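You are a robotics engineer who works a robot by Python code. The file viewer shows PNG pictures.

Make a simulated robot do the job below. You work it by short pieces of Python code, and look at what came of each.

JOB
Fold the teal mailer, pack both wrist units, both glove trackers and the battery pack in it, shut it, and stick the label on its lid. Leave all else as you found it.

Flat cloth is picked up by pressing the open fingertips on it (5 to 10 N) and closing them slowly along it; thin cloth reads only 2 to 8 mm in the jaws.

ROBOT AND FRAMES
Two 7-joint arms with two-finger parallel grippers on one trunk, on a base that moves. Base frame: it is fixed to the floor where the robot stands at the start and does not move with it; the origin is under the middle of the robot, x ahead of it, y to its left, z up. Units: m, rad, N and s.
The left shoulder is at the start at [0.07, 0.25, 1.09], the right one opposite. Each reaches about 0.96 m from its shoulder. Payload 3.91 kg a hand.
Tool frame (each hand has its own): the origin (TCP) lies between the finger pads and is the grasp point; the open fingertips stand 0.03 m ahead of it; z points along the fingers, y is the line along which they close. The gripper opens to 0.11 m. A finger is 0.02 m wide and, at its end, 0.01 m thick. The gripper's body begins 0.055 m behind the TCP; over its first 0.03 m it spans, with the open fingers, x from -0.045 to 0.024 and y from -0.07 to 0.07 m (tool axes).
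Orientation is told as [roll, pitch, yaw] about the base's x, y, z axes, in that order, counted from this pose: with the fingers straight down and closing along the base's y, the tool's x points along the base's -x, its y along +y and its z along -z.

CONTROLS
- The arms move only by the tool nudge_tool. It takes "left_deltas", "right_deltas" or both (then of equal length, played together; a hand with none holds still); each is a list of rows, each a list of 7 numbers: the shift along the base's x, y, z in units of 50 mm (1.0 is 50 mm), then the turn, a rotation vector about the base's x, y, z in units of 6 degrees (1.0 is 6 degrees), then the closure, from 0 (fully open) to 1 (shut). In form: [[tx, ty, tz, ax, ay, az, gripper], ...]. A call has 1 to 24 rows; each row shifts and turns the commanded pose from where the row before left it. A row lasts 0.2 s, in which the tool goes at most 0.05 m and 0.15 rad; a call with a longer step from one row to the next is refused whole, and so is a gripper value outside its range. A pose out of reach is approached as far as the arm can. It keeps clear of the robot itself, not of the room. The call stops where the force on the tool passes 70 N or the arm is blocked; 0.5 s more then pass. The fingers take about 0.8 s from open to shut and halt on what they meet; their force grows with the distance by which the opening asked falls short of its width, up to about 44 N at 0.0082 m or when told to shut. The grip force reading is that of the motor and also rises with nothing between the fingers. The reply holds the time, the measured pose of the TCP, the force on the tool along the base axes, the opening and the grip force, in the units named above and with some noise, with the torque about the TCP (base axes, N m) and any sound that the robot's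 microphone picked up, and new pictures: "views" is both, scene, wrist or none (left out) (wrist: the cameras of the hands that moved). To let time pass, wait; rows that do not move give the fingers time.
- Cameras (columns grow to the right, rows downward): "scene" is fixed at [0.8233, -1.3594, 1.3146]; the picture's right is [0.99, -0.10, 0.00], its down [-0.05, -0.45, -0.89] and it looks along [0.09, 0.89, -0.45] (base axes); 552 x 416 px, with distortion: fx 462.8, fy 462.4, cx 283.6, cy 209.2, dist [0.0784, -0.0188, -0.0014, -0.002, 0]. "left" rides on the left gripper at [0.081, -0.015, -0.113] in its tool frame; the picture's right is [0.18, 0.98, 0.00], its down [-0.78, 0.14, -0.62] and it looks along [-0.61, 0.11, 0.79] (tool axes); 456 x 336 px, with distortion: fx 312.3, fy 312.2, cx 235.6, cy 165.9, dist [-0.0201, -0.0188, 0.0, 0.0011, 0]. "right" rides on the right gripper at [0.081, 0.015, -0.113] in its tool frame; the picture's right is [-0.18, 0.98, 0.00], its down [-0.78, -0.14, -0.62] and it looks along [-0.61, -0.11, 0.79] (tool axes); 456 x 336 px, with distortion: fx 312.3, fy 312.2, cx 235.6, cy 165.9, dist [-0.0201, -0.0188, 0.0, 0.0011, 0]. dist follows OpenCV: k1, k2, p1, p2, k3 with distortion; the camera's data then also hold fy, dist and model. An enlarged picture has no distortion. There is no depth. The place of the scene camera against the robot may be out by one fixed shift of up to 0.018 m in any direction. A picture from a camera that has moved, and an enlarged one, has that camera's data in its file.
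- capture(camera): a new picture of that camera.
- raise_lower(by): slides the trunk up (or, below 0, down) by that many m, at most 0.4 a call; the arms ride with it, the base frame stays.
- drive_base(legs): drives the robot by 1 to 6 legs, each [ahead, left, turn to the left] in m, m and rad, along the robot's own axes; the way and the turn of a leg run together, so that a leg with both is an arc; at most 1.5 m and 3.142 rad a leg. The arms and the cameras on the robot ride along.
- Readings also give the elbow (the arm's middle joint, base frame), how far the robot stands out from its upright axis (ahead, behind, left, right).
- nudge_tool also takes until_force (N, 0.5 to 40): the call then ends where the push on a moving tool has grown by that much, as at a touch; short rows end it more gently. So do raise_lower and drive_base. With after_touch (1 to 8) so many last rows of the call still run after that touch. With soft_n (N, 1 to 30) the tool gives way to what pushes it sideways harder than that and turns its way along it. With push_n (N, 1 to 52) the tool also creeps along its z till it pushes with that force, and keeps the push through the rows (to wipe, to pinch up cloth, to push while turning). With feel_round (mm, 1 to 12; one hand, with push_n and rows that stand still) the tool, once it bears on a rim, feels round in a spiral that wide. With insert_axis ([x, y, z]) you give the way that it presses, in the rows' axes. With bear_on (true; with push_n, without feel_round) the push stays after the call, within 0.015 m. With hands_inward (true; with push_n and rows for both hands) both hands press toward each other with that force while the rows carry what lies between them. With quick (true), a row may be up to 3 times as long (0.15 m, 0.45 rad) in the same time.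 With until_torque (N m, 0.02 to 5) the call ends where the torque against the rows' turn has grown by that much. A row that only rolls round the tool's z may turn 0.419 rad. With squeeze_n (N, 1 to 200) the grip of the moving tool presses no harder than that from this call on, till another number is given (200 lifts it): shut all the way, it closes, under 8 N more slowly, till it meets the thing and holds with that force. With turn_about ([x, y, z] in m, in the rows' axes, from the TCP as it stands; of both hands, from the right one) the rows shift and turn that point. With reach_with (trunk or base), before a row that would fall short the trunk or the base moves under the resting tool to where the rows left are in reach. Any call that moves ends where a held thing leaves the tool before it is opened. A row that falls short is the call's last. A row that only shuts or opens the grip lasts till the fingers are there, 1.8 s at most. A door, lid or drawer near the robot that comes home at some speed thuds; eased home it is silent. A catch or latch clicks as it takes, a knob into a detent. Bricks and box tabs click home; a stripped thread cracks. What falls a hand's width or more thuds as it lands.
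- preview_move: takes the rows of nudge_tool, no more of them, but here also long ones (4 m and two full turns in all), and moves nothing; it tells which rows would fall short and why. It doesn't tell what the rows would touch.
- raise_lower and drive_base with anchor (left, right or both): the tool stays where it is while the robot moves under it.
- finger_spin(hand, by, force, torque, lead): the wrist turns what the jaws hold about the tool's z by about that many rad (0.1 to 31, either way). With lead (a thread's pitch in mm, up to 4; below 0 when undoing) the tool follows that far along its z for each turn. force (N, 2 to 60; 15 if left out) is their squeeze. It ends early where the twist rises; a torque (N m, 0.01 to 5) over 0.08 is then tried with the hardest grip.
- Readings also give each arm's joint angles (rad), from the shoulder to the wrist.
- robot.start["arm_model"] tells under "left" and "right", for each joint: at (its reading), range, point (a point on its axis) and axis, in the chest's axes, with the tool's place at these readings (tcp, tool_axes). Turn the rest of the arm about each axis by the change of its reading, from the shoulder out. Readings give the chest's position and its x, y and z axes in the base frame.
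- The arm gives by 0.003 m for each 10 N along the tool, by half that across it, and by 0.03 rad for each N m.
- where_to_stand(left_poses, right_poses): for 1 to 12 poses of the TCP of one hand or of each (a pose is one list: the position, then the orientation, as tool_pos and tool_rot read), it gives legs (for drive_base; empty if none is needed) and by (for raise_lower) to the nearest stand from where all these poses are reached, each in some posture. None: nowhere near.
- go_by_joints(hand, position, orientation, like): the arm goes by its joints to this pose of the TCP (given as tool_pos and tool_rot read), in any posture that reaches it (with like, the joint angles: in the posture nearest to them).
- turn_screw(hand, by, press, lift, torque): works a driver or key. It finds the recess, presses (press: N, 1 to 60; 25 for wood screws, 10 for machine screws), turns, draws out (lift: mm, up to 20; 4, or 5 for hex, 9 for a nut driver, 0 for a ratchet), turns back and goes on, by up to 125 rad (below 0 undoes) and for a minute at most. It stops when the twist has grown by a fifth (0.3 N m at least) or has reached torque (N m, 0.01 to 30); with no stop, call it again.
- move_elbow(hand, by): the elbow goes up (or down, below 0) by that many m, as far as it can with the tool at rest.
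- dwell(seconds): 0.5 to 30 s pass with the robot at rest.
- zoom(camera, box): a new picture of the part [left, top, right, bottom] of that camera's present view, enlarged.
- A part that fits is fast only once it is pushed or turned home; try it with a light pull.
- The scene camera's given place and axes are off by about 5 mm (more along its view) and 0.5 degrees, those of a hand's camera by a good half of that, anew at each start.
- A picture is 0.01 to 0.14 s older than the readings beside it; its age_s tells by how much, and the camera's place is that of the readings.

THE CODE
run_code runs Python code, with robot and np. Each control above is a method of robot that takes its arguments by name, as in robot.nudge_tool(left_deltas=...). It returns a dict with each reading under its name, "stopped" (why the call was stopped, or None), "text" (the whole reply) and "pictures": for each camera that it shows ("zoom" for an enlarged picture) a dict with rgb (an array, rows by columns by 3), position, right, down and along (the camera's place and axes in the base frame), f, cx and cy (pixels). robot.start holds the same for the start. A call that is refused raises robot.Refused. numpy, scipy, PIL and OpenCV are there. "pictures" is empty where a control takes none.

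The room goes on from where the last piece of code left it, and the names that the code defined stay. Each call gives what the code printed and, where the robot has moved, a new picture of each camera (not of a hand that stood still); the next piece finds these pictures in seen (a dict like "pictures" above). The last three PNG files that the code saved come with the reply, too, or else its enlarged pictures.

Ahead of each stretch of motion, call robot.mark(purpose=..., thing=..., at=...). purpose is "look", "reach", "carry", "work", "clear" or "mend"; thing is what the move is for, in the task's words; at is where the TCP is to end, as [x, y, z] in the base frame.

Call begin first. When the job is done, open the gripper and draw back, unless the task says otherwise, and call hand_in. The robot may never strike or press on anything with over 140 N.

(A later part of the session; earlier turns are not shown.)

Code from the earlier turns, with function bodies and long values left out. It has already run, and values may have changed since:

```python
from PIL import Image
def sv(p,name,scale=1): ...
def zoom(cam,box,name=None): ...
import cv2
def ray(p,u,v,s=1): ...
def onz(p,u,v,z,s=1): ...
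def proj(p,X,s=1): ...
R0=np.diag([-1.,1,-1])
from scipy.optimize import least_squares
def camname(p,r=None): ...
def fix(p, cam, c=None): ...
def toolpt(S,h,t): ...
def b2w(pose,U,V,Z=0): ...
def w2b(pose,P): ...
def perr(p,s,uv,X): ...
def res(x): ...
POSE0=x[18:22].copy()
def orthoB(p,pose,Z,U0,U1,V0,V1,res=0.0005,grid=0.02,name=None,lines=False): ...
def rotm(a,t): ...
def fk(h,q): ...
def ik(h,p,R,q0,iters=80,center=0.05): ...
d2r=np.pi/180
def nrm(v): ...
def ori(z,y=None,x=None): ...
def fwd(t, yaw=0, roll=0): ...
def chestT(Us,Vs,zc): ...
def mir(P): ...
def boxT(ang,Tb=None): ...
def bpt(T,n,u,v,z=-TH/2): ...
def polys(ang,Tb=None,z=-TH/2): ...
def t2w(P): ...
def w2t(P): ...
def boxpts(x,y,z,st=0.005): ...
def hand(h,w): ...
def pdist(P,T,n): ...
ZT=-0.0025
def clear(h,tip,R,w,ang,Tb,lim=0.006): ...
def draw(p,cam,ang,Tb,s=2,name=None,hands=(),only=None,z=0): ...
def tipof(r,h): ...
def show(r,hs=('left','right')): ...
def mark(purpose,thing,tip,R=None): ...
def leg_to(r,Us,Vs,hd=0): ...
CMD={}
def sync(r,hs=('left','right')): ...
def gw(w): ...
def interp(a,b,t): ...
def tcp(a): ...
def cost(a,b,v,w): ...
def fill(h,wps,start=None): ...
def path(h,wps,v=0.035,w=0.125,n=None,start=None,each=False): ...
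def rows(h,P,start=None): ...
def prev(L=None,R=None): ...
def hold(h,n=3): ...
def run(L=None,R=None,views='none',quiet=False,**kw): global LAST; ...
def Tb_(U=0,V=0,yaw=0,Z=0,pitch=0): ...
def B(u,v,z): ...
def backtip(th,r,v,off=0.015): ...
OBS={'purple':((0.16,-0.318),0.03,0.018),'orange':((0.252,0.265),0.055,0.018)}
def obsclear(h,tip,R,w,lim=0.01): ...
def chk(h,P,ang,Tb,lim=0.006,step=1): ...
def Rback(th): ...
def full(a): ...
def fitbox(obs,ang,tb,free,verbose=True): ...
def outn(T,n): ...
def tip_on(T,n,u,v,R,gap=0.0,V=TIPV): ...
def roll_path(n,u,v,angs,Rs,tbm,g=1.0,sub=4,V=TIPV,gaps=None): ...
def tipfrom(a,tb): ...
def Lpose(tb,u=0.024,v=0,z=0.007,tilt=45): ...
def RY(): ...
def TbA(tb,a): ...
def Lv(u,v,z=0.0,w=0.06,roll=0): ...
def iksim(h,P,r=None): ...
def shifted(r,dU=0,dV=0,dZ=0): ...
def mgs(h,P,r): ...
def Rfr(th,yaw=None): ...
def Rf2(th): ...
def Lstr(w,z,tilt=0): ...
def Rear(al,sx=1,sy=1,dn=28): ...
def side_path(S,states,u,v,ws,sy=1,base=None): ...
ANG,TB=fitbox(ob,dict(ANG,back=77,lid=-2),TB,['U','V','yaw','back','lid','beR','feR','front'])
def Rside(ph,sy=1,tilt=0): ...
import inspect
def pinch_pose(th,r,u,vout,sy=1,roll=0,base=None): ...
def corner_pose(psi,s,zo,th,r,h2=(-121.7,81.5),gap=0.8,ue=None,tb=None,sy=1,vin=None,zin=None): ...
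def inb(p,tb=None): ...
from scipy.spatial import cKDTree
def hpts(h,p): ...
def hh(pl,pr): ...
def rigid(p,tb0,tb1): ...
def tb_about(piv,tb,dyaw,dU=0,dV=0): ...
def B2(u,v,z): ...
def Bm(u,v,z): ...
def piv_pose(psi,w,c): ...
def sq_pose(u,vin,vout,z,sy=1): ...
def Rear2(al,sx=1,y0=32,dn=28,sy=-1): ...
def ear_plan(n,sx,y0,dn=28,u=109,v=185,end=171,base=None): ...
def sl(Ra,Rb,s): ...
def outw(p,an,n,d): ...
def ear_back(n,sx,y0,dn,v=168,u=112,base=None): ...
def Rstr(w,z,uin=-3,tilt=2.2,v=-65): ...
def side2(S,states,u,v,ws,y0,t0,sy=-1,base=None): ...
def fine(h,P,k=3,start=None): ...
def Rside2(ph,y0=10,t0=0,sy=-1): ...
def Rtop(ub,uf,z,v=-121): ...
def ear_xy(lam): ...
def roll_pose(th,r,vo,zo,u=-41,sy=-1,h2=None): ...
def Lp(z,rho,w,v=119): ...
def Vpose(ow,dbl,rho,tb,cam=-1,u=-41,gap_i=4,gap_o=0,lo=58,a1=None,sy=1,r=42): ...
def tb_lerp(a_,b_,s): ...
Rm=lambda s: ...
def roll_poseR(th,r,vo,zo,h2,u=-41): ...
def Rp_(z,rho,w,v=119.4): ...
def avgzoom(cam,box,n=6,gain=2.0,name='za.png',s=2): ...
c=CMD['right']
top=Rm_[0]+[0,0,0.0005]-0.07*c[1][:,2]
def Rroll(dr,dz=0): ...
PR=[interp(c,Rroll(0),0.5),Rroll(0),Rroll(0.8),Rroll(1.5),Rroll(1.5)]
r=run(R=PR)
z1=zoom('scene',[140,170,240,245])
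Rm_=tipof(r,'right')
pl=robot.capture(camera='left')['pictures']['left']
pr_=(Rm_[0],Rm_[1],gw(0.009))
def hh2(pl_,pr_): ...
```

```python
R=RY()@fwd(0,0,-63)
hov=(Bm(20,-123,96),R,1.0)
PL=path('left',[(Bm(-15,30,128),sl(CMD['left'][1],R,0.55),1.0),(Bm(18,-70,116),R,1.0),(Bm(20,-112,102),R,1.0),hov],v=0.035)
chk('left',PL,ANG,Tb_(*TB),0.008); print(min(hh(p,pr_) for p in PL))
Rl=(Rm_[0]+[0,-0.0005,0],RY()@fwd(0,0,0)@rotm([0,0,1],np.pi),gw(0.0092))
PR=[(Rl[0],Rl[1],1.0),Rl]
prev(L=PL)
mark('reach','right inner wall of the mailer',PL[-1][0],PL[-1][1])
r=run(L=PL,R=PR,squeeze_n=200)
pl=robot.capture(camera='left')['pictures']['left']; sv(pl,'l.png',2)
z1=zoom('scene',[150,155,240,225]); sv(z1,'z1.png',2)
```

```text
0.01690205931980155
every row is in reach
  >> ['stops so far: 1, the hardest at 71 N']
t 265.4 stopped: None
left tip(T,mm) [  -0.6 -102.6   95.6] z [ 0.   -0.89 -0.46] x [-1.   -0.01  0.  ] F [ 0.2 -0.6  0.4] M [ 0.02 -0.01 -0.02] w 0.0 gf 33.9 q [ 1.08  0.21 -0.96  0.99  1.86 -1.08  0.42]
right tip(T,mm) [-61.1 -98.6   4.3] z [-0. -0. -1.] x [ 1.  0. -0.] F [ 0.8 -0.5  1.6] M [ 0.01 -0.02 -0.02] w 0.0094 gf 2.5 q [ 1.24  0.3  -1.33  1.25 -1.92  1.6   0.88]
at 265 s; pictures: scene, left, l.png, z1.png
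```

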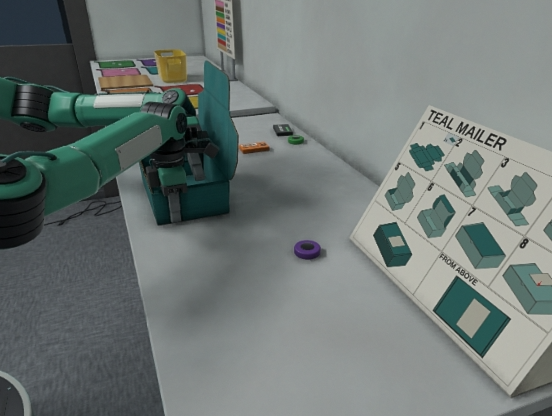

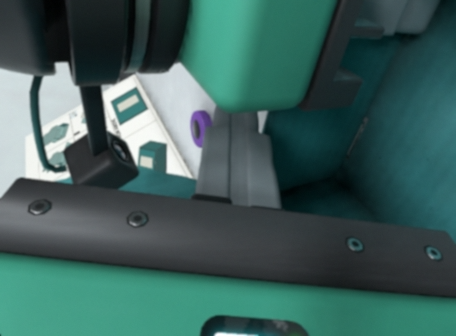

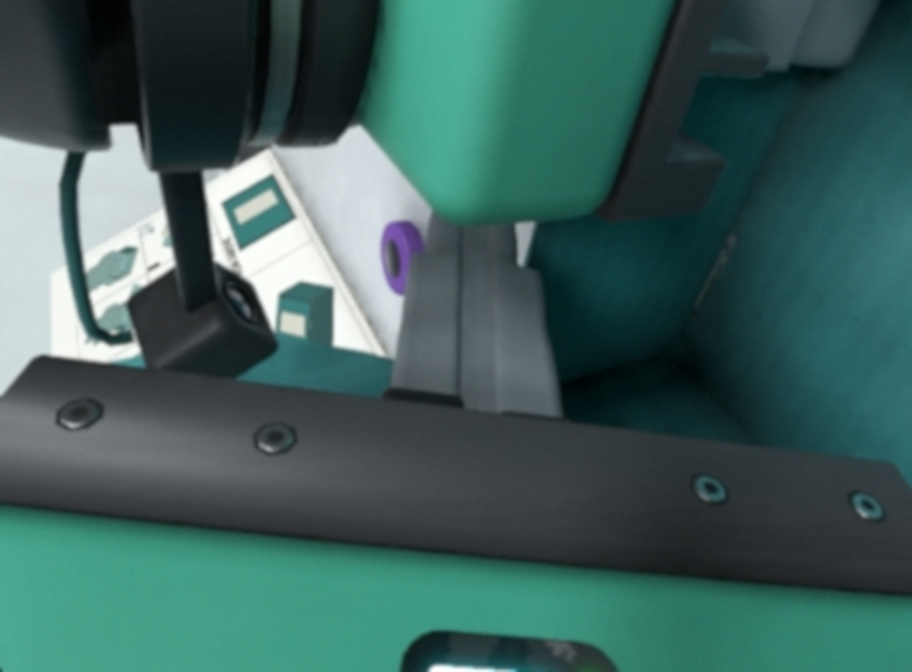

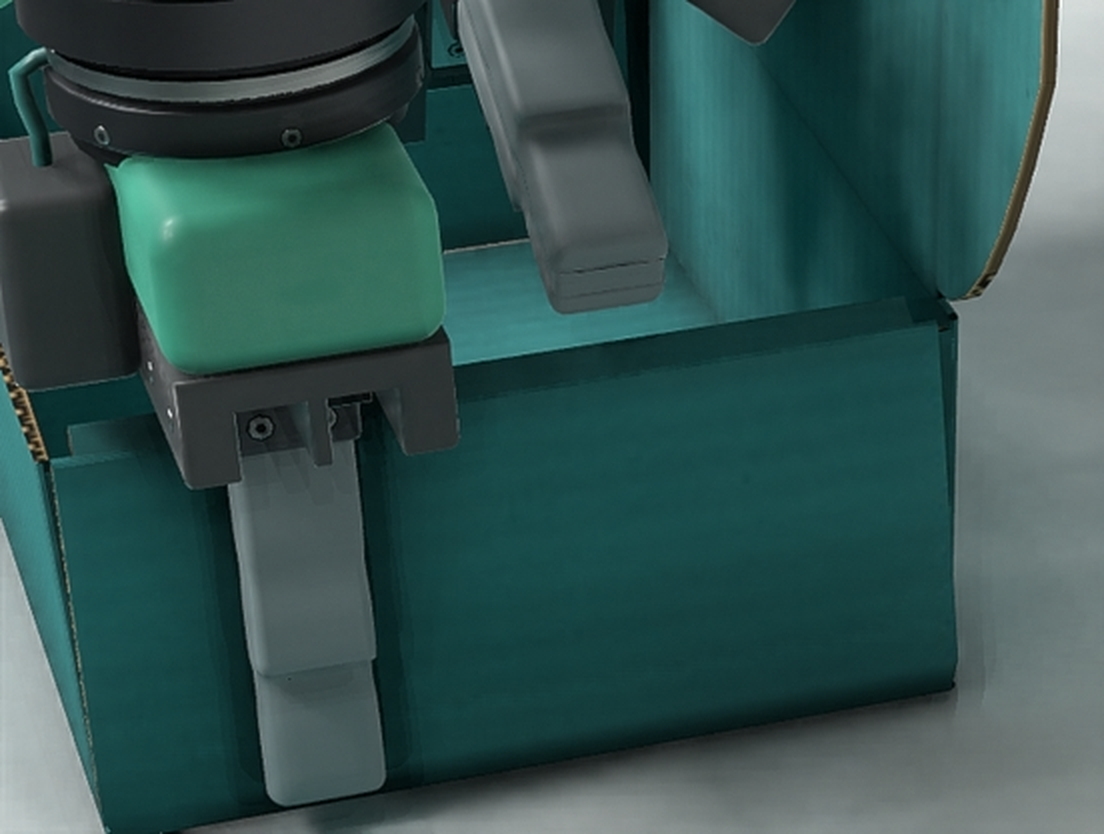

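```python
za=avgzoom('left',[325,108,395,164],gain=2.6,name='za.png')
sync(r,['left'])
PL=[(Bm(20,-123,z_),R,1.0) for z_ in(92,89,86.5,84,81.5,79,76.5,74)]
print(hh((Bm(20,-123,84),R,1.0),pr_))
mark('work','right inner wall of the mailer',PL[3][0],R)
r=run(L=PL,until_force=28)
print(inb(tipof(r,'left')[0]))
zb=avgzoom('left',[310,108,380,164],gain=2.6,name='zb.png')
```

```text
0.020609571046688986
  >> ['heard: click, click', 'stops so far: 1, the hardest at 71 N']
t 267.4 stopped: None
left tip(T,mm) [  1.3 -99.2  83.2] z [ 0.   -0.9  -0.44] x [-1.    0.   -0.01] F [ 2.9  4.5 18.4] M [-0.36  0.06  0.03] w 0.0 gf 33.7 q [ 1.06  0.19 -0.94  0.96  1.87 -1.09  0.36]
right tip(T,mm) [-61.6 -98.7   4.2] z [-0.01  0.   -1.  ] x [ 1.    0.01 -0.  ] F [ 1.5 -2.4  0.8] M [ 0.13  0.01 -0.04] w 0.0096 gf 3.1 q [ 1.24  0.3  -1.33  1.25 -1.92  1.6   0.88]
heard click, click
[  21.7 -120.7   83.2]
at 267 s; pictures: scene, left, za.png, zb.png
```

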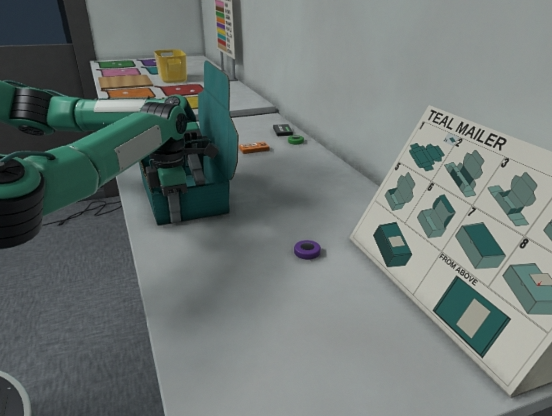

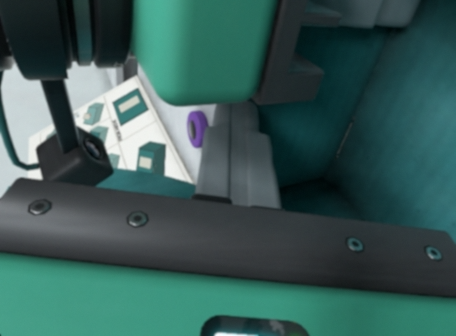

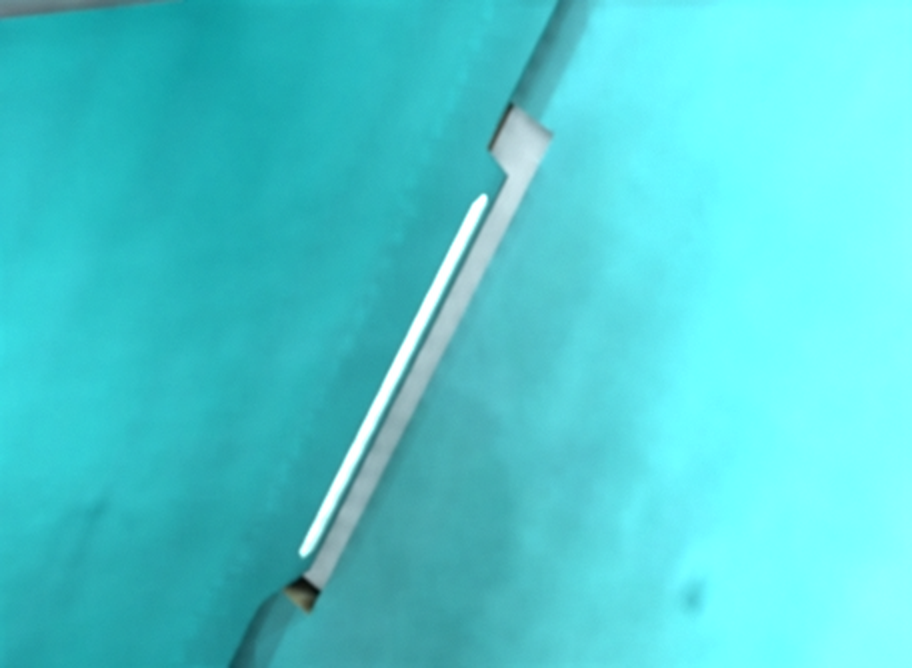

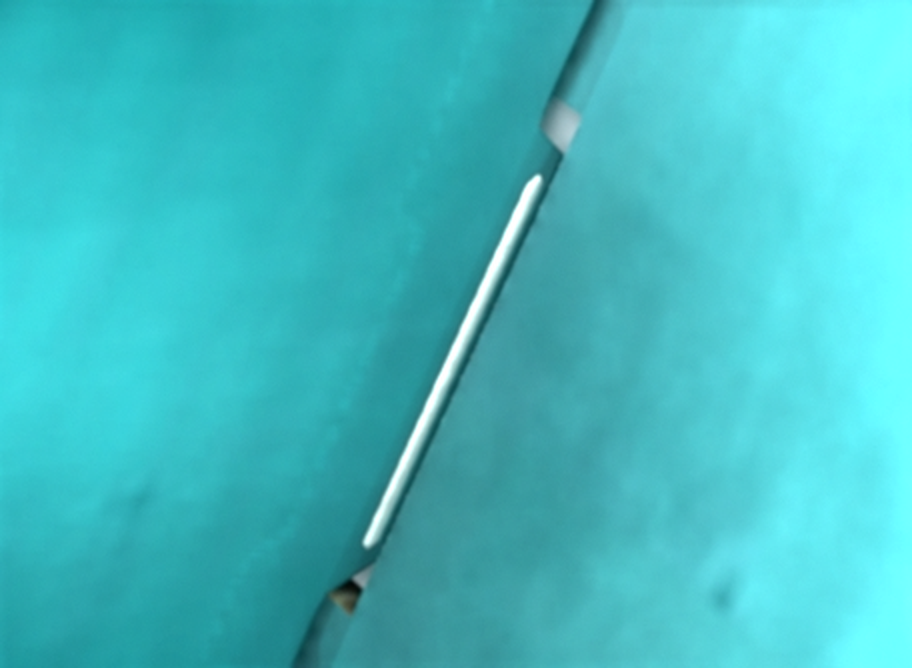

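```python
ANG.update(owR=90,stR=90,iwR=90)
zo=avgzoom('scene',[232,135,280,171],n=4,gain=1.2,name='zo.png')
zg=avgzoom('scene',[266,116,314,152],n=4,gain=1.3,name='zg.png')
zp=avgzoom('scene',[284,232,332,268],n=4,gain=1.2,name='zp.png')
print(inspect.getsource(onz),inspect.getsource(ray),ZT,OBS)
```

```text
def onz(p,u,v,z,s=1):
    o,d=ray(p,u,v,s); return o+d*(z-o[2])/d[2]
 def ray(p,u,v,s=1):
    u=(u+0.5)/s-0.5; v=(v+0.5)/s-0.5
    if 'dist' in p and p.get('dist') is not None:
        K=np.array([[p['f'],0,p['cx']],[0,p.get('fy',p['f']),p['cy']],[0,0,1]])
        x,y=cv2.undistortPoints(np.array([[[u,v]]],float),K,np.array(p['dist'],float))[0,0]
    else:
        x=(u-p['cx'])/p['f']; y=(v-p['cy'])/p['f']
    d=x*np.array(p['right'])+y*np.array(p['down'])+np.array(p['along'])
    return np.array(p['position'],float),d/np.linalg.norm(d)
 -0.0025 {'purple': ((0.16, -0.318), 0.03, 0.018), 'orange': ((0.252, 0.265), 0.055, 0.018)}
at 267 s; pictures: zo.png, zg.png, zp.png
```

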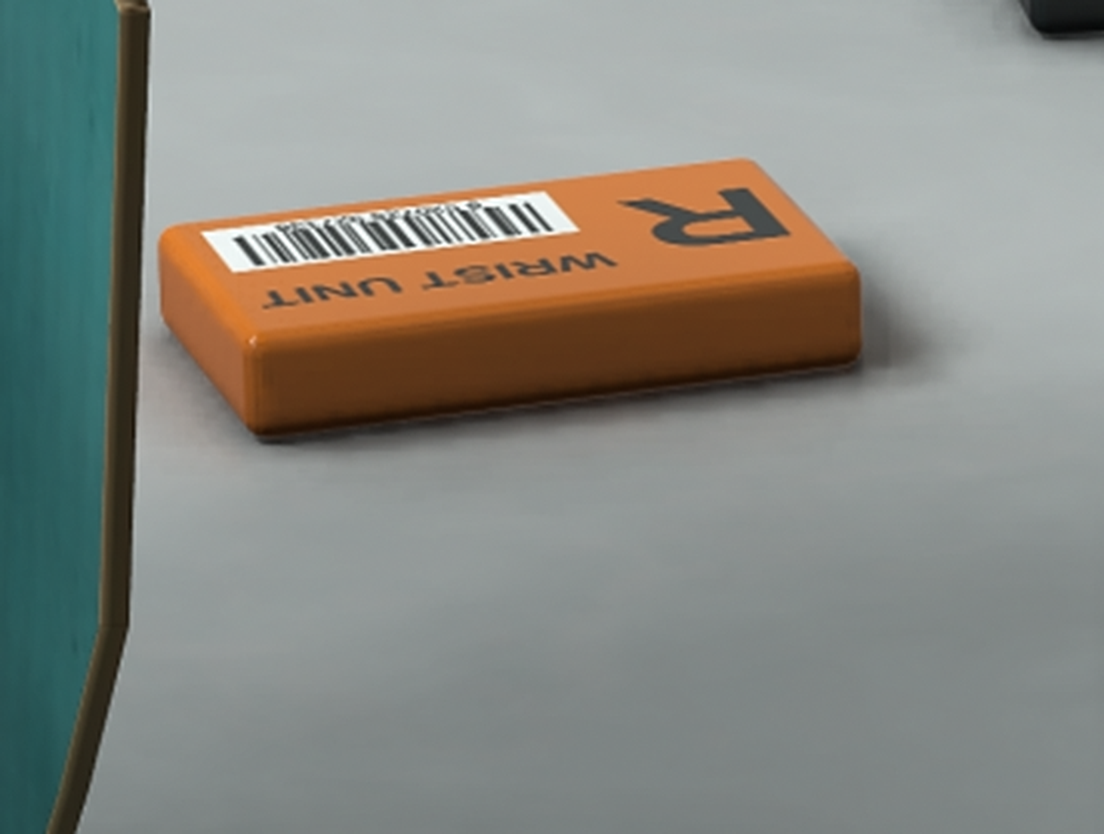

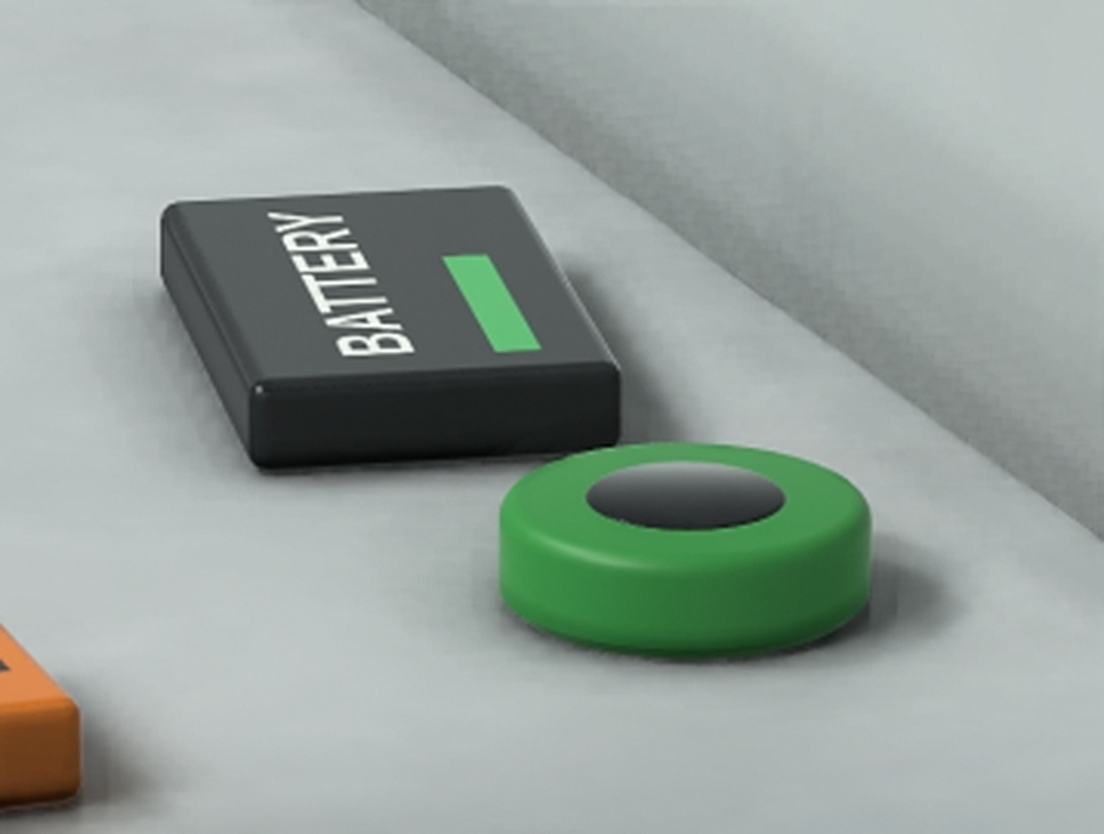

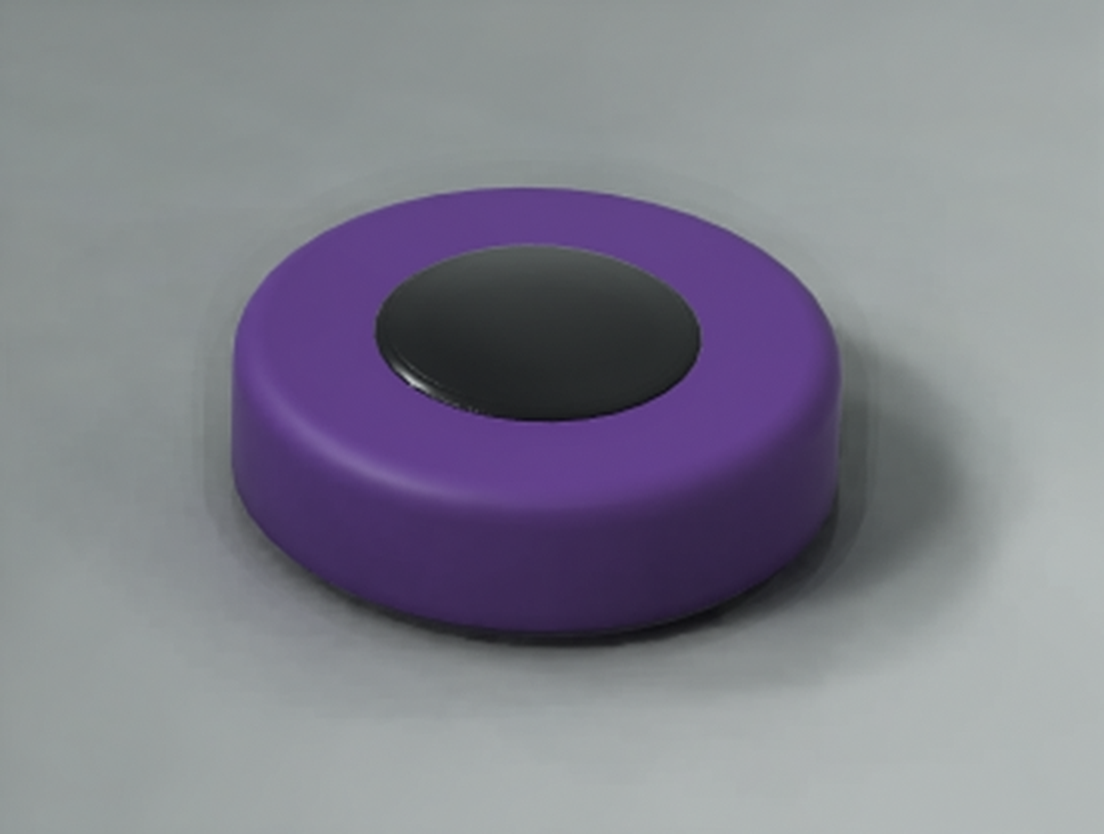

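```python
def shape_pts(kind,x,rr=0.0022):
    if kind=='box':
        U,V,yaw,a_,b_,h=x[:6]; z0=x[6] if len(x)>6 else ZT
        P=np.array([[sx*(a_/2-rr),sy*(b_/2-rr),z] for sx in(-1,1) for sy in(-1,1) for z in(z0+rr,z0+h-rr)])
        return P@rotm([0,0,1],yaw*d2r).T+[U,V,0],rr
    U,V,d_,h=x[:4]; z0=x[4] if len(x)>4 else ZT; an=np.linspace(0,2*np.pi,72,endpoint=False); rr=0.003
    return np.array([[U+(d_/2-rr)*np.cos(t_),V+(d_/2-rr)*np.sin(t_),z] for t_ in an for z in(z0+rr,z0+h-rr)]),rr
DIRS=np.array([[np.cos(t_),np.sin(t_)] for t_ in np.linspace(0,2*np.pi,120,endpoint=False)])
def support(kind,x,q):
    P,rr=shape_pts(kind,x);W_=t2w(P);uv=proj(q,W_);dep=(W_-q['position'])@q['along']
    return (uv@DIRS.T+(rr*q['f']/dep)[:,None]).max(0),dep.mean()/q['f']
def maskpts(p,fn,seed):
    m=fn(p['rgb'].astype(float)).astype(np.uint8); m=cv2.morphologyEx(m,cv2.MORPH_CLOSE,np.ones((3,3),np.uint8))
    n,lab=cv2.connectedComponents(m); l=lab[int(seed[1]),int(seed[0])]; ys,xs=np.nonzero(lab==l); return np.stack([xs,ys],1).astype(float)
def fit_shape(kind,x0,views,free=None,name=None):
    x0=np.array(x0,float); free=list(range(len(x0))) if free is None else free
    def f(y):
        x=x0.copy();x[free]=y;o=[]
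        for p,cam,pts,*ok in views:
            s,mm=support(kind,x,fix(p,cam)); e=(s-(pts@DIRS.T).max(0)-0.5)*mm*1e3
            o+=list(e[ok[0](DIRS)] if ok else e)
        return np.array(o)
    so=least_squares(f,x0[free],x_scale=[1 if (kind=='box' and i==2) else 0.001 for i in free],loss='soft_l1',f_scale=0.4);x=x0.copy();x[free]=so.x
    print(name,np.round(x,4),'rms mm',round(float(np.sqrt(np.mean(so.fun**2))),2)); return x
mo=maskpts(zo,lambda c:(c[...,0]>c[...,2]+35)&(c[...,0]>c[...,1]+15),(300,175))
IT={}
IT['orange']=fit_shape('box',[0.252,0.265,0,0.09,0.05,0.017],[(zo,'scene',mo)],name='orange')
mg_=maskpts(zg,lambda c:(c[...,1]>c[...,0]+22)&(c[...,1]>c[...,2]+15),(340,305))
IT['green']=fit_shape('cyl',[0.395,0.285,0.055,0.017],[(zg,'scene',mg_)],name='green')
mp=maskpts(zp,lambda c:(c[...,2]>c[...,1]+18),(270,280))
IT['purple']=fit_shape('cyl',[0.16,-0.318,0.055,0.017],[(zp,'scene',mp)],name='purple')
mb=np.array([(161,215),(168,204),(182,200),(498,185),(512,190),(618,366),(621,375),(621,436),(612,448),(266,468),(253,461),(162,275)],float)/2-0.25
IT['battery']=fit_shape('box',[0.395,0.39,100,0.095,0.06,0.016],[(zg,'scene',mb)],name='battery')
```

```text
orange [ 0.2465  0.2682 -2.0124  0.085   0.0471  0.0141] rms mm 0.09
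green [0.3934 0.2861 0.0523 0.0153] rms mm 0.09
purple [ 0.1581 -0.3198  0.0524  0.0147] rms mm 0.1
battery [ 0.3932  0.397  77.9302  0.0897  0.0545  0.0133] rms mm 0.08
at 267 s; pictures: none, as the robot has not moved
```

```python
ps=robot.capture(camera='scene')['pictures']['scene']; q=fix(ps,'scene')
for nm,uv in dict(c1=(25,228),c2=(60,222),c3=(88,203),c4=(88,217),c5=(117,204),c6=(122,217),base=(28,400),base2=(5,372)).items(): print(nm,np.round(w2t(onz(q,*uv,0.0 if nm[0]=='c' else 0.25))[:2],3))
p0=robot.start['pictures']['scene']; q0=fix(p0,'scene')
uv=proj(q0,t2w(np.array([[0.17,0.49,0.005]])))[0]; print(uv)
x0,y0=int(uv[0])-30,int(uv[1])-22
Image.fromarray(p0['rgb'][y0:y0+45,x0:x0+60]).resize((960,720),Image.BICUBIC).save('w.png'); print(x0,y0)
Image.fromarray(p0['rgb']).resize((1104,832),Image.LANCZOS).save('s0.png')
print(r['stands out'],robot.start['text'][:1500])
```

```text
c1 [-0.645  1.593]
c2 [-0.475  1.597]
c3 [-0.325  1.792]
c4 [-0.331  1.603]
c5 [-0.166  1.715]
c6 [-0.153  1.532]
base [-0.473  0.067]
base2 [-0.54  0.2 ]
[211.6979 129.026 ]
181 107
[0.797, 0.29, 0.399, 0.433] time: 0.0
left_tool_pos: [0.5175, 0.1584, 0.9722]
left_tool_rot: [0.001, -0.001, -0.001]
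left_ft_force: [-0.6, 0.6, -0.5]
left_wrist_torque: [-0.05, 0.0, 0.05]
left_gripper_width: 0.1098
left_gripper_force: 0.1
left_joint angles: [1.29, 0.634, -1.014, 1.976, 1.501, -2.012, 1.264]
left_elbow: [0.3928, 0.4739, 1.0073]
right_tool_pos: [0.4571, -0.2059, 1.0068]
right_tool_rot: [0.002, 0.002, 0.001]
right_ft_force: [-0.2, -0.9, 0.6]
right_wrist_torque: [-0.02, 0.05, 0.01]
right_gripper_width: 0.1099
right_gripper_force: 0.1
right_joint angles: [1.358, 0.801, -0.984, 2.157, -1.456, 2.011, -1.805]
right_elbow: [0.3569, -0.5254, 1.0405]
trunk travel left (down, up): [-0.525, 0.415]
robot x, y, heading: [-0.0009, 0.0018, 0.004]
stands out: [0.567, 0.29, 0.555, 0.608]
chest position: [0.0034, -0.0, 1.0892]
chest axes: [[1.0, 0.0, -0.0038], [0.0, 1.0, 0.0002], [0.0038, -0.0002, 1.0]]
at 267 s; pictures: w.png, s0.png
```

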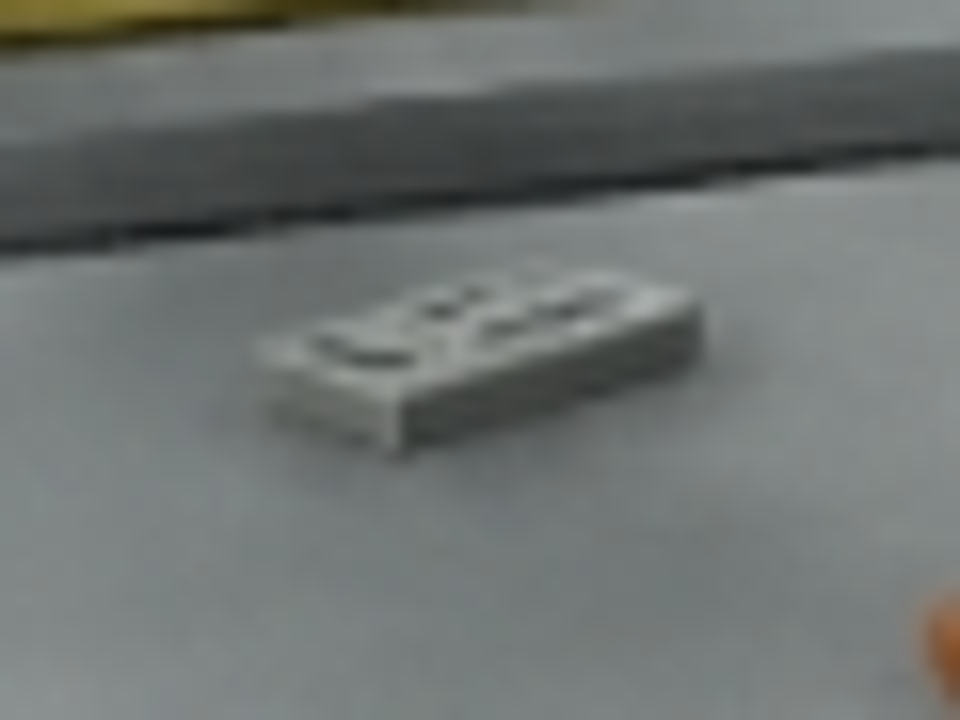

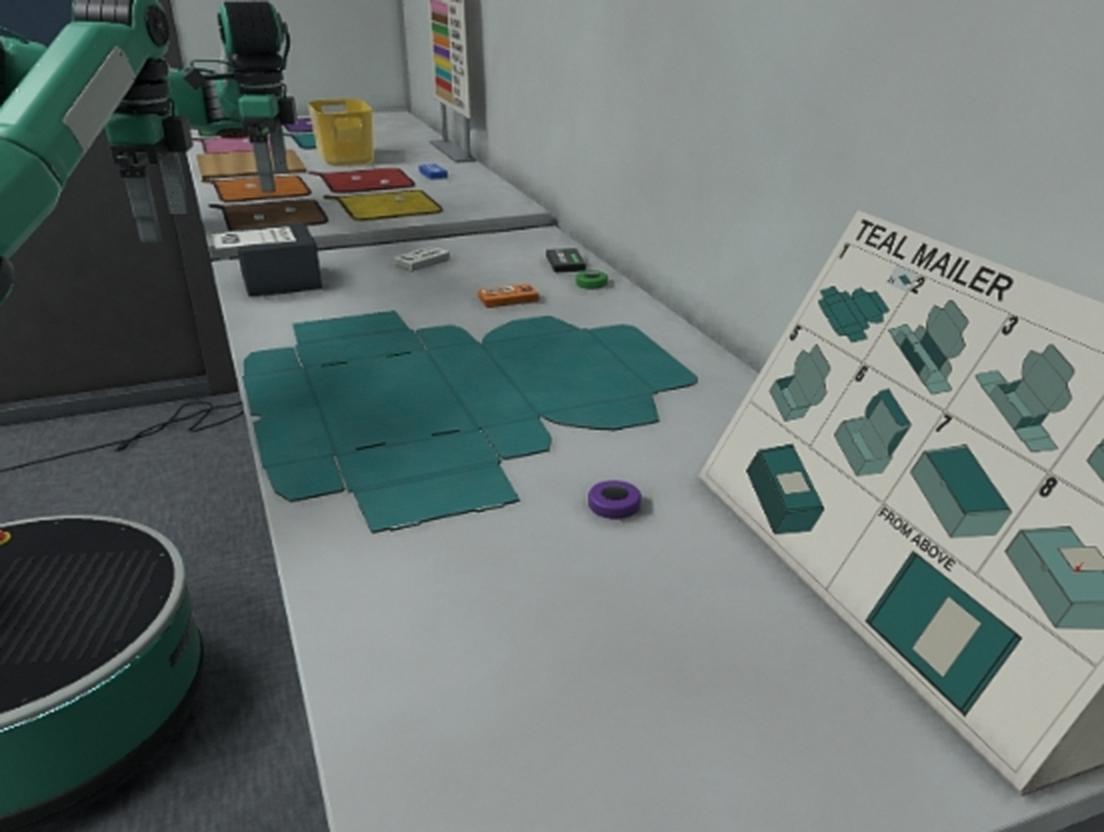

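```python
mw=np.array([(402,455),(704,352),(704,298),(555,262),(255,352),(257,405)],float)/16+[181-0.5,107-0.5]
IT['white']=fit_shape('box',[0.17,0.49,30,0.085,0.047,0.0141],[(p0,'scene',mw-0.0)],free=[0,1,2],name='white')
def chest_at(Uc,Vc,hd=0,dz=0):
    s=dict(r); c=t2w([Uc,Vc,0]); s['chest position']=np.array([c[0],c[1],r['chest position'][2]+dz])
    s['chest axes']=(rotm([0,0,1],POSE0[2]+hd*d2r)).T; return s
print(w2t(r['chest position']))
start=(np.array([0.245,0.29,0.10]),R0,0)
for Uc,Vc,hd in[(-0.50,0.08,0),(-0.46,0.08,0),(-0.43,0.08,0),(-0.46,0.08,-8),(-0.50,0.08,-12)]:
    s=chest_at(Uc,Vc,hd); s['left_joint angles']=[1.35,0.55,-1.3,1.4,1.4,-1.55,0.9]; s['right_joint angles']=[1.26,0.34,-1.3,1.3,-1.9,1.6,-2.2]
    out=[]
    for nm,pos,yaw in[('bat',IT['battery'][:2],-12),('grn',IT['green'][:2],0)]:
        for tl in(0,5,8,12):
            P=path('left',[(np.r_[pos,0.06],fwd(tl,yaw),0),(np.r_[pos,0.004],fwd(tl,yaw),0)],start=start)
            m=mgs('left',P,s); out.append((nm,tl,round(m[0].min(),2),round(m[1][3],2)))
    P=path('left',[(np.array([-0.03,0.29,0.1]),R0,0),(Bm(-42,66,100),R0,0),(Bm(-42,66,5),R0,0),(Bm(0,-77,100),fwd(0,-90),0),(Bm(0,-77,5),fwd(0,-90),0)],start=start); m=mgs('left',P,s)
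    P=path('right',[(np.array([-0.03,-0.25,0.1]),R0,0),(Bm(-42,-5,100),R0,0),(Bm(-42,-5,5),R0,0)],start=(np.array([0.158,-0.32,0.01]),R0,0)); m2=mgs('right',P,s)
    print(Uc,Vc,hd,out,'| box L',round(m[0].min(),2),m[1],'R',m2[0].round(2).min(),m2[1])
```

```text
white [ 0.1666  0.4952 22.5841  0.085   0.047   0.0141] rms mm 2.25
[-0.7412 -0.0107  0.3485]
-0.5 0.08 0 [('bat', 0, np.float64(-0.06), np.float64(0.38)), ('bat', 5, np.float64(-0.06), np.float64(0.03)), ('bat', 8, np.float64(-0.04), np.float64(0.03)), ('bat', 12, np.float64(-0.03), np.float64(0.33)), ('grn', 0, np.float64(-0.07), np.float64(0.03)), ('grn', 5, np.float64(-0.05), np.float64(0.03)), ('grn', 8, np.float64(-0.04), np.float64(0.03)), ('grn', 12, np.float64(-0.02), np.float64(0.33))] | box L 0.37 [ 1.45 -0.01 -1.77  1.55  1.46 -1.37  0.01] R 0.33 [ 1.41  0.51 -1.75  2.05 -1.81  1.41 -1.57]
-0.46 0.08 0 [('bat', 0, np.float64(-0.03), np.float64(0.33)), ('bat', 5, np.float64(-0.02), np.float64(0.03)), ('bat', 8, np.float64(0.07), np.float64(0.1)), ('bat', 12, np.float64(0.42), np.float64(0.48)), ('grn', 0, np.float64(-0.03), np.float64(0.33)), ('grn', 5, np.float64(-0.01), np.float64(0.03)), ('grn', 8, np.float64(0.22), np.float64(0.25)), ('grn', 12, np.float64(0.42), np.float64(0.52))] | box L 0.26 [ 1.46 -0.01 -1.79  1.65  1.45 -1.36  0.12] R 0.22 [ 1.39  0.51 -1.76  2.16 -1.85  1.43 -1.46]
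-0.43 0.08 0 [('bat', 0, np.float64(0.15), np.float64(0.18)), ('bat', 5, np.float64(0.39), np.float64(0.54)), ('bat', 8, np.float64(0.4), np.float64(0.65)), ('bat', 12, np.float64(0.41), np.float64(0.77)), ('grn', 0, np.float64(0.21), np.float64(0.25)), ('grn', 5, np.float64(0.39), np.float64(0.57)), ('grn', 8, np.float64(0.4), np.float64(0.68)), ('grn', 12, np.float64(0.41), np.float64(0.8))] | box L 0.17 [ 1.47 -0.02 -1.81  1.73  1.44 -1.36  0.2 ] R 0.13 [ 1.38  0.51 -1.78  2.23 -1.88  1.44 -1.38]
-0.46 0.08 -8 [('bat', 0, np.float64(0.26), np.float64(0.3)), ('bat', 5, np.float64(0.4), np.float64(0.58)), ('bat', 8, np.float64(0.4), np.float64(0.68)), ('bat', 12, np.float64(0.41), np.float64(0.79)), ('grn', 0, np.float64(0.33), np.float64(0.37)), ('grn', 5, np.float64(0.4), np.float64(0.62)), ('grn', 8, np.float64(0.41), np.float64(0.72)), ('grn', 12, np.float64(0.42), np.float64(0.83))] | box L 0.15 [ 1.47  0.14 -1.79  1.77  1.43 -1.36  0.22] R 0.32 [ 1.45  0.35 -1.81  2.06 -1.8   1.38 -1.54]
-0.5 0.08 -12 [('bat', 0, np.float64(-0.02), np.float64(0.03)), ('bat', 5, np.float64(0.11), np.float64(0.14)), ('bat', 8, np.float64(0.36), np.float64(0.39)), ('bat', 12, np.float64(0.42), np.float64(0.58)), ('grn', 0, np.float64(-0.02), np.float64(0.33)), ('grn', 5, np.float64(0.23), np.float64(0.26)), ('grn', 8, np.float64(0.41), np.float64(0.48)), ('grn', 12, np.float64(0.43), np.float64(0.64))] | box L 0.22 [ 1.46  0.24 -1.77  1.73  1.43 -1.37  0.15] R 0.31 [ 1.47  0.26 -1.81  1.89 -1.74  1.36 -1.69]
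at 267 s; pictures: none, as the robot has not moved
```

```python
sync(r)
Rc=R0@rotm([0,0,1],np.pi)   # vertical, camera toward the wall
lb=CMD['left']; rb=CMD['right']
PL=path('left',[(lb[0]+[0,0.004,0.016],None,None),(Bm(14,-60,122),sl(lb[1],R0,0.08),None),(Bm(-12,60,135),sl(lb[1],R0,0.45),gw(0.02)),(np.array([-0.05,0.2,0.135]),sl(lb[1],R0,0.85),gw(0.055)),(np.array([-0.055,0.25,0.13]),R0,gw(0.072))],v=0.035)
PR=[(rb[0],rb[1],gw(0.0096))]*2+[(rb[0],rb[1],gw(0.03)),(rb[0]+[0,0,0.004],rb[1],gw(0.032))]
PR+=path('right',[(rb[0]+[0,0,0.085],Rc,gw(0.032)),(rb[0]+[-0.01,-0.04,0.11],Rc,gw(0.04)),(np.array([-0.14,-0.40,0.11]),Rc,gw(0.076))],v=0.038,start=PR[-1])
chk('left',PL[1:],ANG,Tb_(*TB),0.01); chk('right',PR[6:],ANG,Tb_(*TB),0.008)
n=max(len(PL),len(PR));print(len(PL),len(PR),[round(hh(PL[min(i,len(PL)-1)],PR[min(i,len(PR)-1)])*1e3) for i in range(8)],mgs('left',PL,r)[0].min(),mgs('right',PR,r)[0].min())
mark('clear','teal mailer',PL[-1][0],PL[-1][1])
r=run(L=PL,R=PR)
z1=zoom('scene',[130,130,250,235]); sv(z1,'z1.png',2)
```

```text
11 15 [25, 21, 33, 59, 83, 114, 168, 226] 0.35 0.42
  >> ['stops so far: 1, the hardest at 71 N']
t 270.8 stopped: None
left tip(T,mm) [-56.3 248.5 121.8] z [-0.    0.02 -1.  ] x [-1.   -0.01  0.  ] F [ 0.5 -0.  -0.9] M [ 0.01  0.01 -0.01] w 0.0723 gf 0.1 q [ 1.41  0.7  -1.33  1.42  1.42 -1.7   0.73]
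right tip(T,mm) [-139.1 -397.6  112.7] z [ 0.   -0.01 -1.  ] x [1. 0. 0.] F [ 0.1  0.1 -0.1] M [0.   0.01 0.01] w 0.0762 gf 0.1 q [ 1.26  0.98 -1.18  1.66 -1.74  1.72  0.61]
at 271 s; pictures: scene, right, left, z1.png
```

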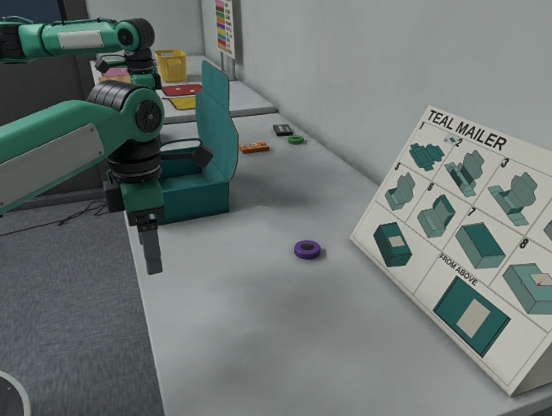

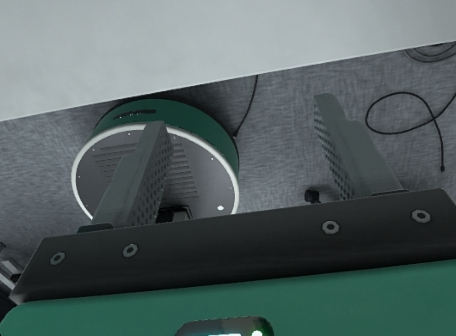

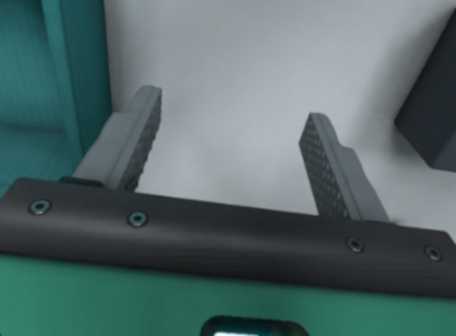

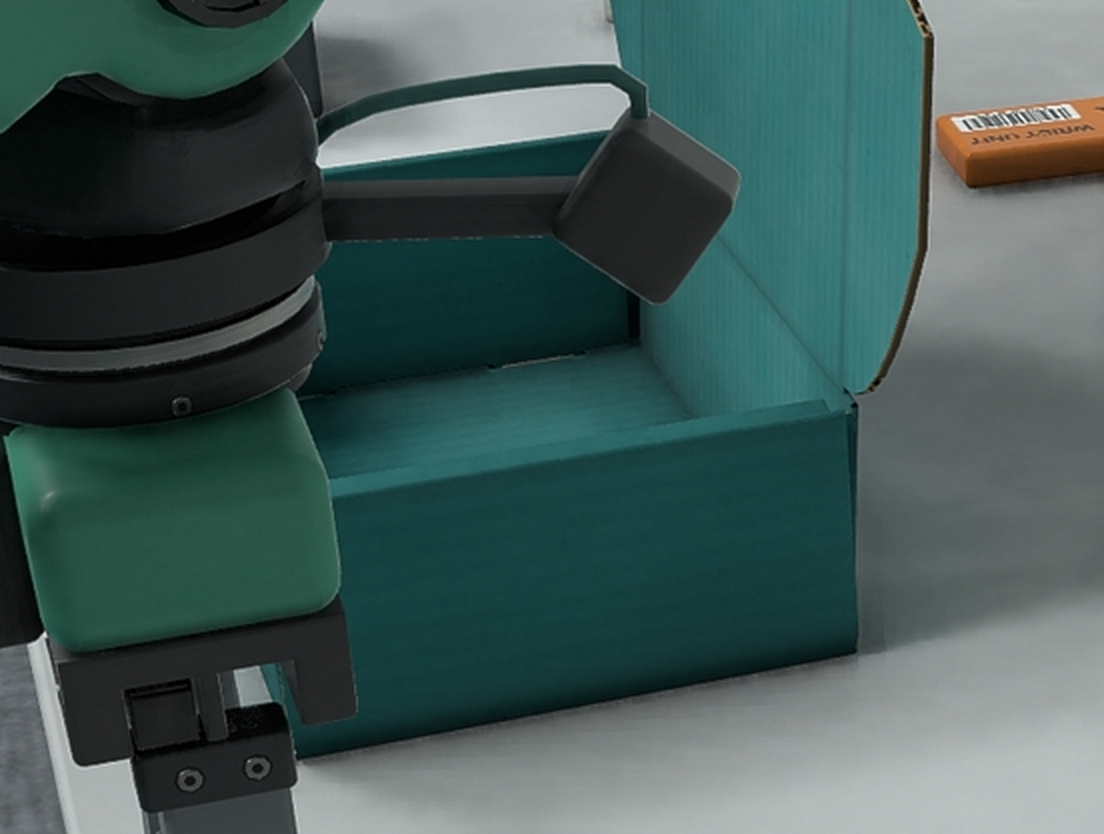

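```python
q=fix(seen['right'],'right')
for uv in[(235,137),(243,120),(252,100),(257,77),(443,170),(368,115)]: print(np.round(w2t(onz(q,*uv,0.005))[:2],3))
sync(r)
lg=leg_to(r,-0.447,0.08); print(lg, r['robot x, y, heading'], w2t(r['robot x, y, heading'][:2]+[0]))
d=np.array([-0.447,0.08])-w2t(r['robot x, y, heading'][:2]+[0])[:2]
for h in('left','right'):
    P=[(CMD[h][0]+np.r_[d*s,0],CMD[h][1],CMD[h][2]) for s in np.linspace(0,1,16)]
    print(h,np.round(P[-1][0],3)); chk(h,P,ANG,Tb_(*TB),0.035)
```

```text
[-0.718 -0.293]
[-0.648 -0.336]
[-0.571 -0.383]
[-0.488 -0.413]
[-1.048 -1.155]
[-0.711 -0.807]
[0.29506940571432344, 0.09482092359736928, 0.017832025820405828] [-0.0016, -0.5544, 0.262] [-0.7429 -0.0122 -0.8011]
left [0.24  0.341 0.122]
row 4 [ 23. 273. 122.] ['body/lfL:31']
row 5 [ 42. 279. 122.] ['fin-/lfL:30', 'body/lfL:24']
row 6 [ 62. 285. 122.] ['fin-/lfL:31', 'body/lfL:29']
row 7 [ 82. 292. 122.] ['body/lfL:34']
right [ 0.157 -0.305  0.113]
at 271 s; pictures: none, as the robot has not moved
```

```python
mark('reach','wrist unit R',np.array([0.24,0.34,0.122]),R0)
r=robot.drive_base(legs=[lg]); LAST=r; show(r); print(w2t(r['chest position']),r['robot x, y, heading'],r['stopped']); sync(r)
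pl=robot.capture(camera='left')['pictures']['left']; pr=robot.capture(camera='right')['pictures']['right']; sv(pl,'l.png',2); sv(pr,'r.png',2)
z1=zoom('scene',[130,130,250,235]); sv(z1,'z1.png',2)
```

```text
t 273.4 stopped: None
left tip(T,mm) [231.  348.8 120. ] z [-0.01  0.02 -1.  ] x [-1.   -0.02  0.01] F [-0.3  0.4 -0.1] M [ 0.02  0.   -0.01] w 0.0723 gf 0.0 q [ 1.41  0.7  -1.33  1.42  1.42 -1.7   0.73]
right tip(T,mm) [ 156.9 -298.3  111.3] z [ 0.   -0.01 -1.  ] x [1.   0.01 0.  ] F [ 0.1  0.7 -0.2] M [ 0.02 -0.01  0.01] w 0.0762 gf 0.0 q [ 1.26  0.98 -1.18  1.66 -1.74  1.72  0.61]
[-0.4482  0.0794  0.3476] [0.2487, -0.3876, 0.276] None
at 273 s; pictures: scene, right, left, l.png, r.png, z1.png
```

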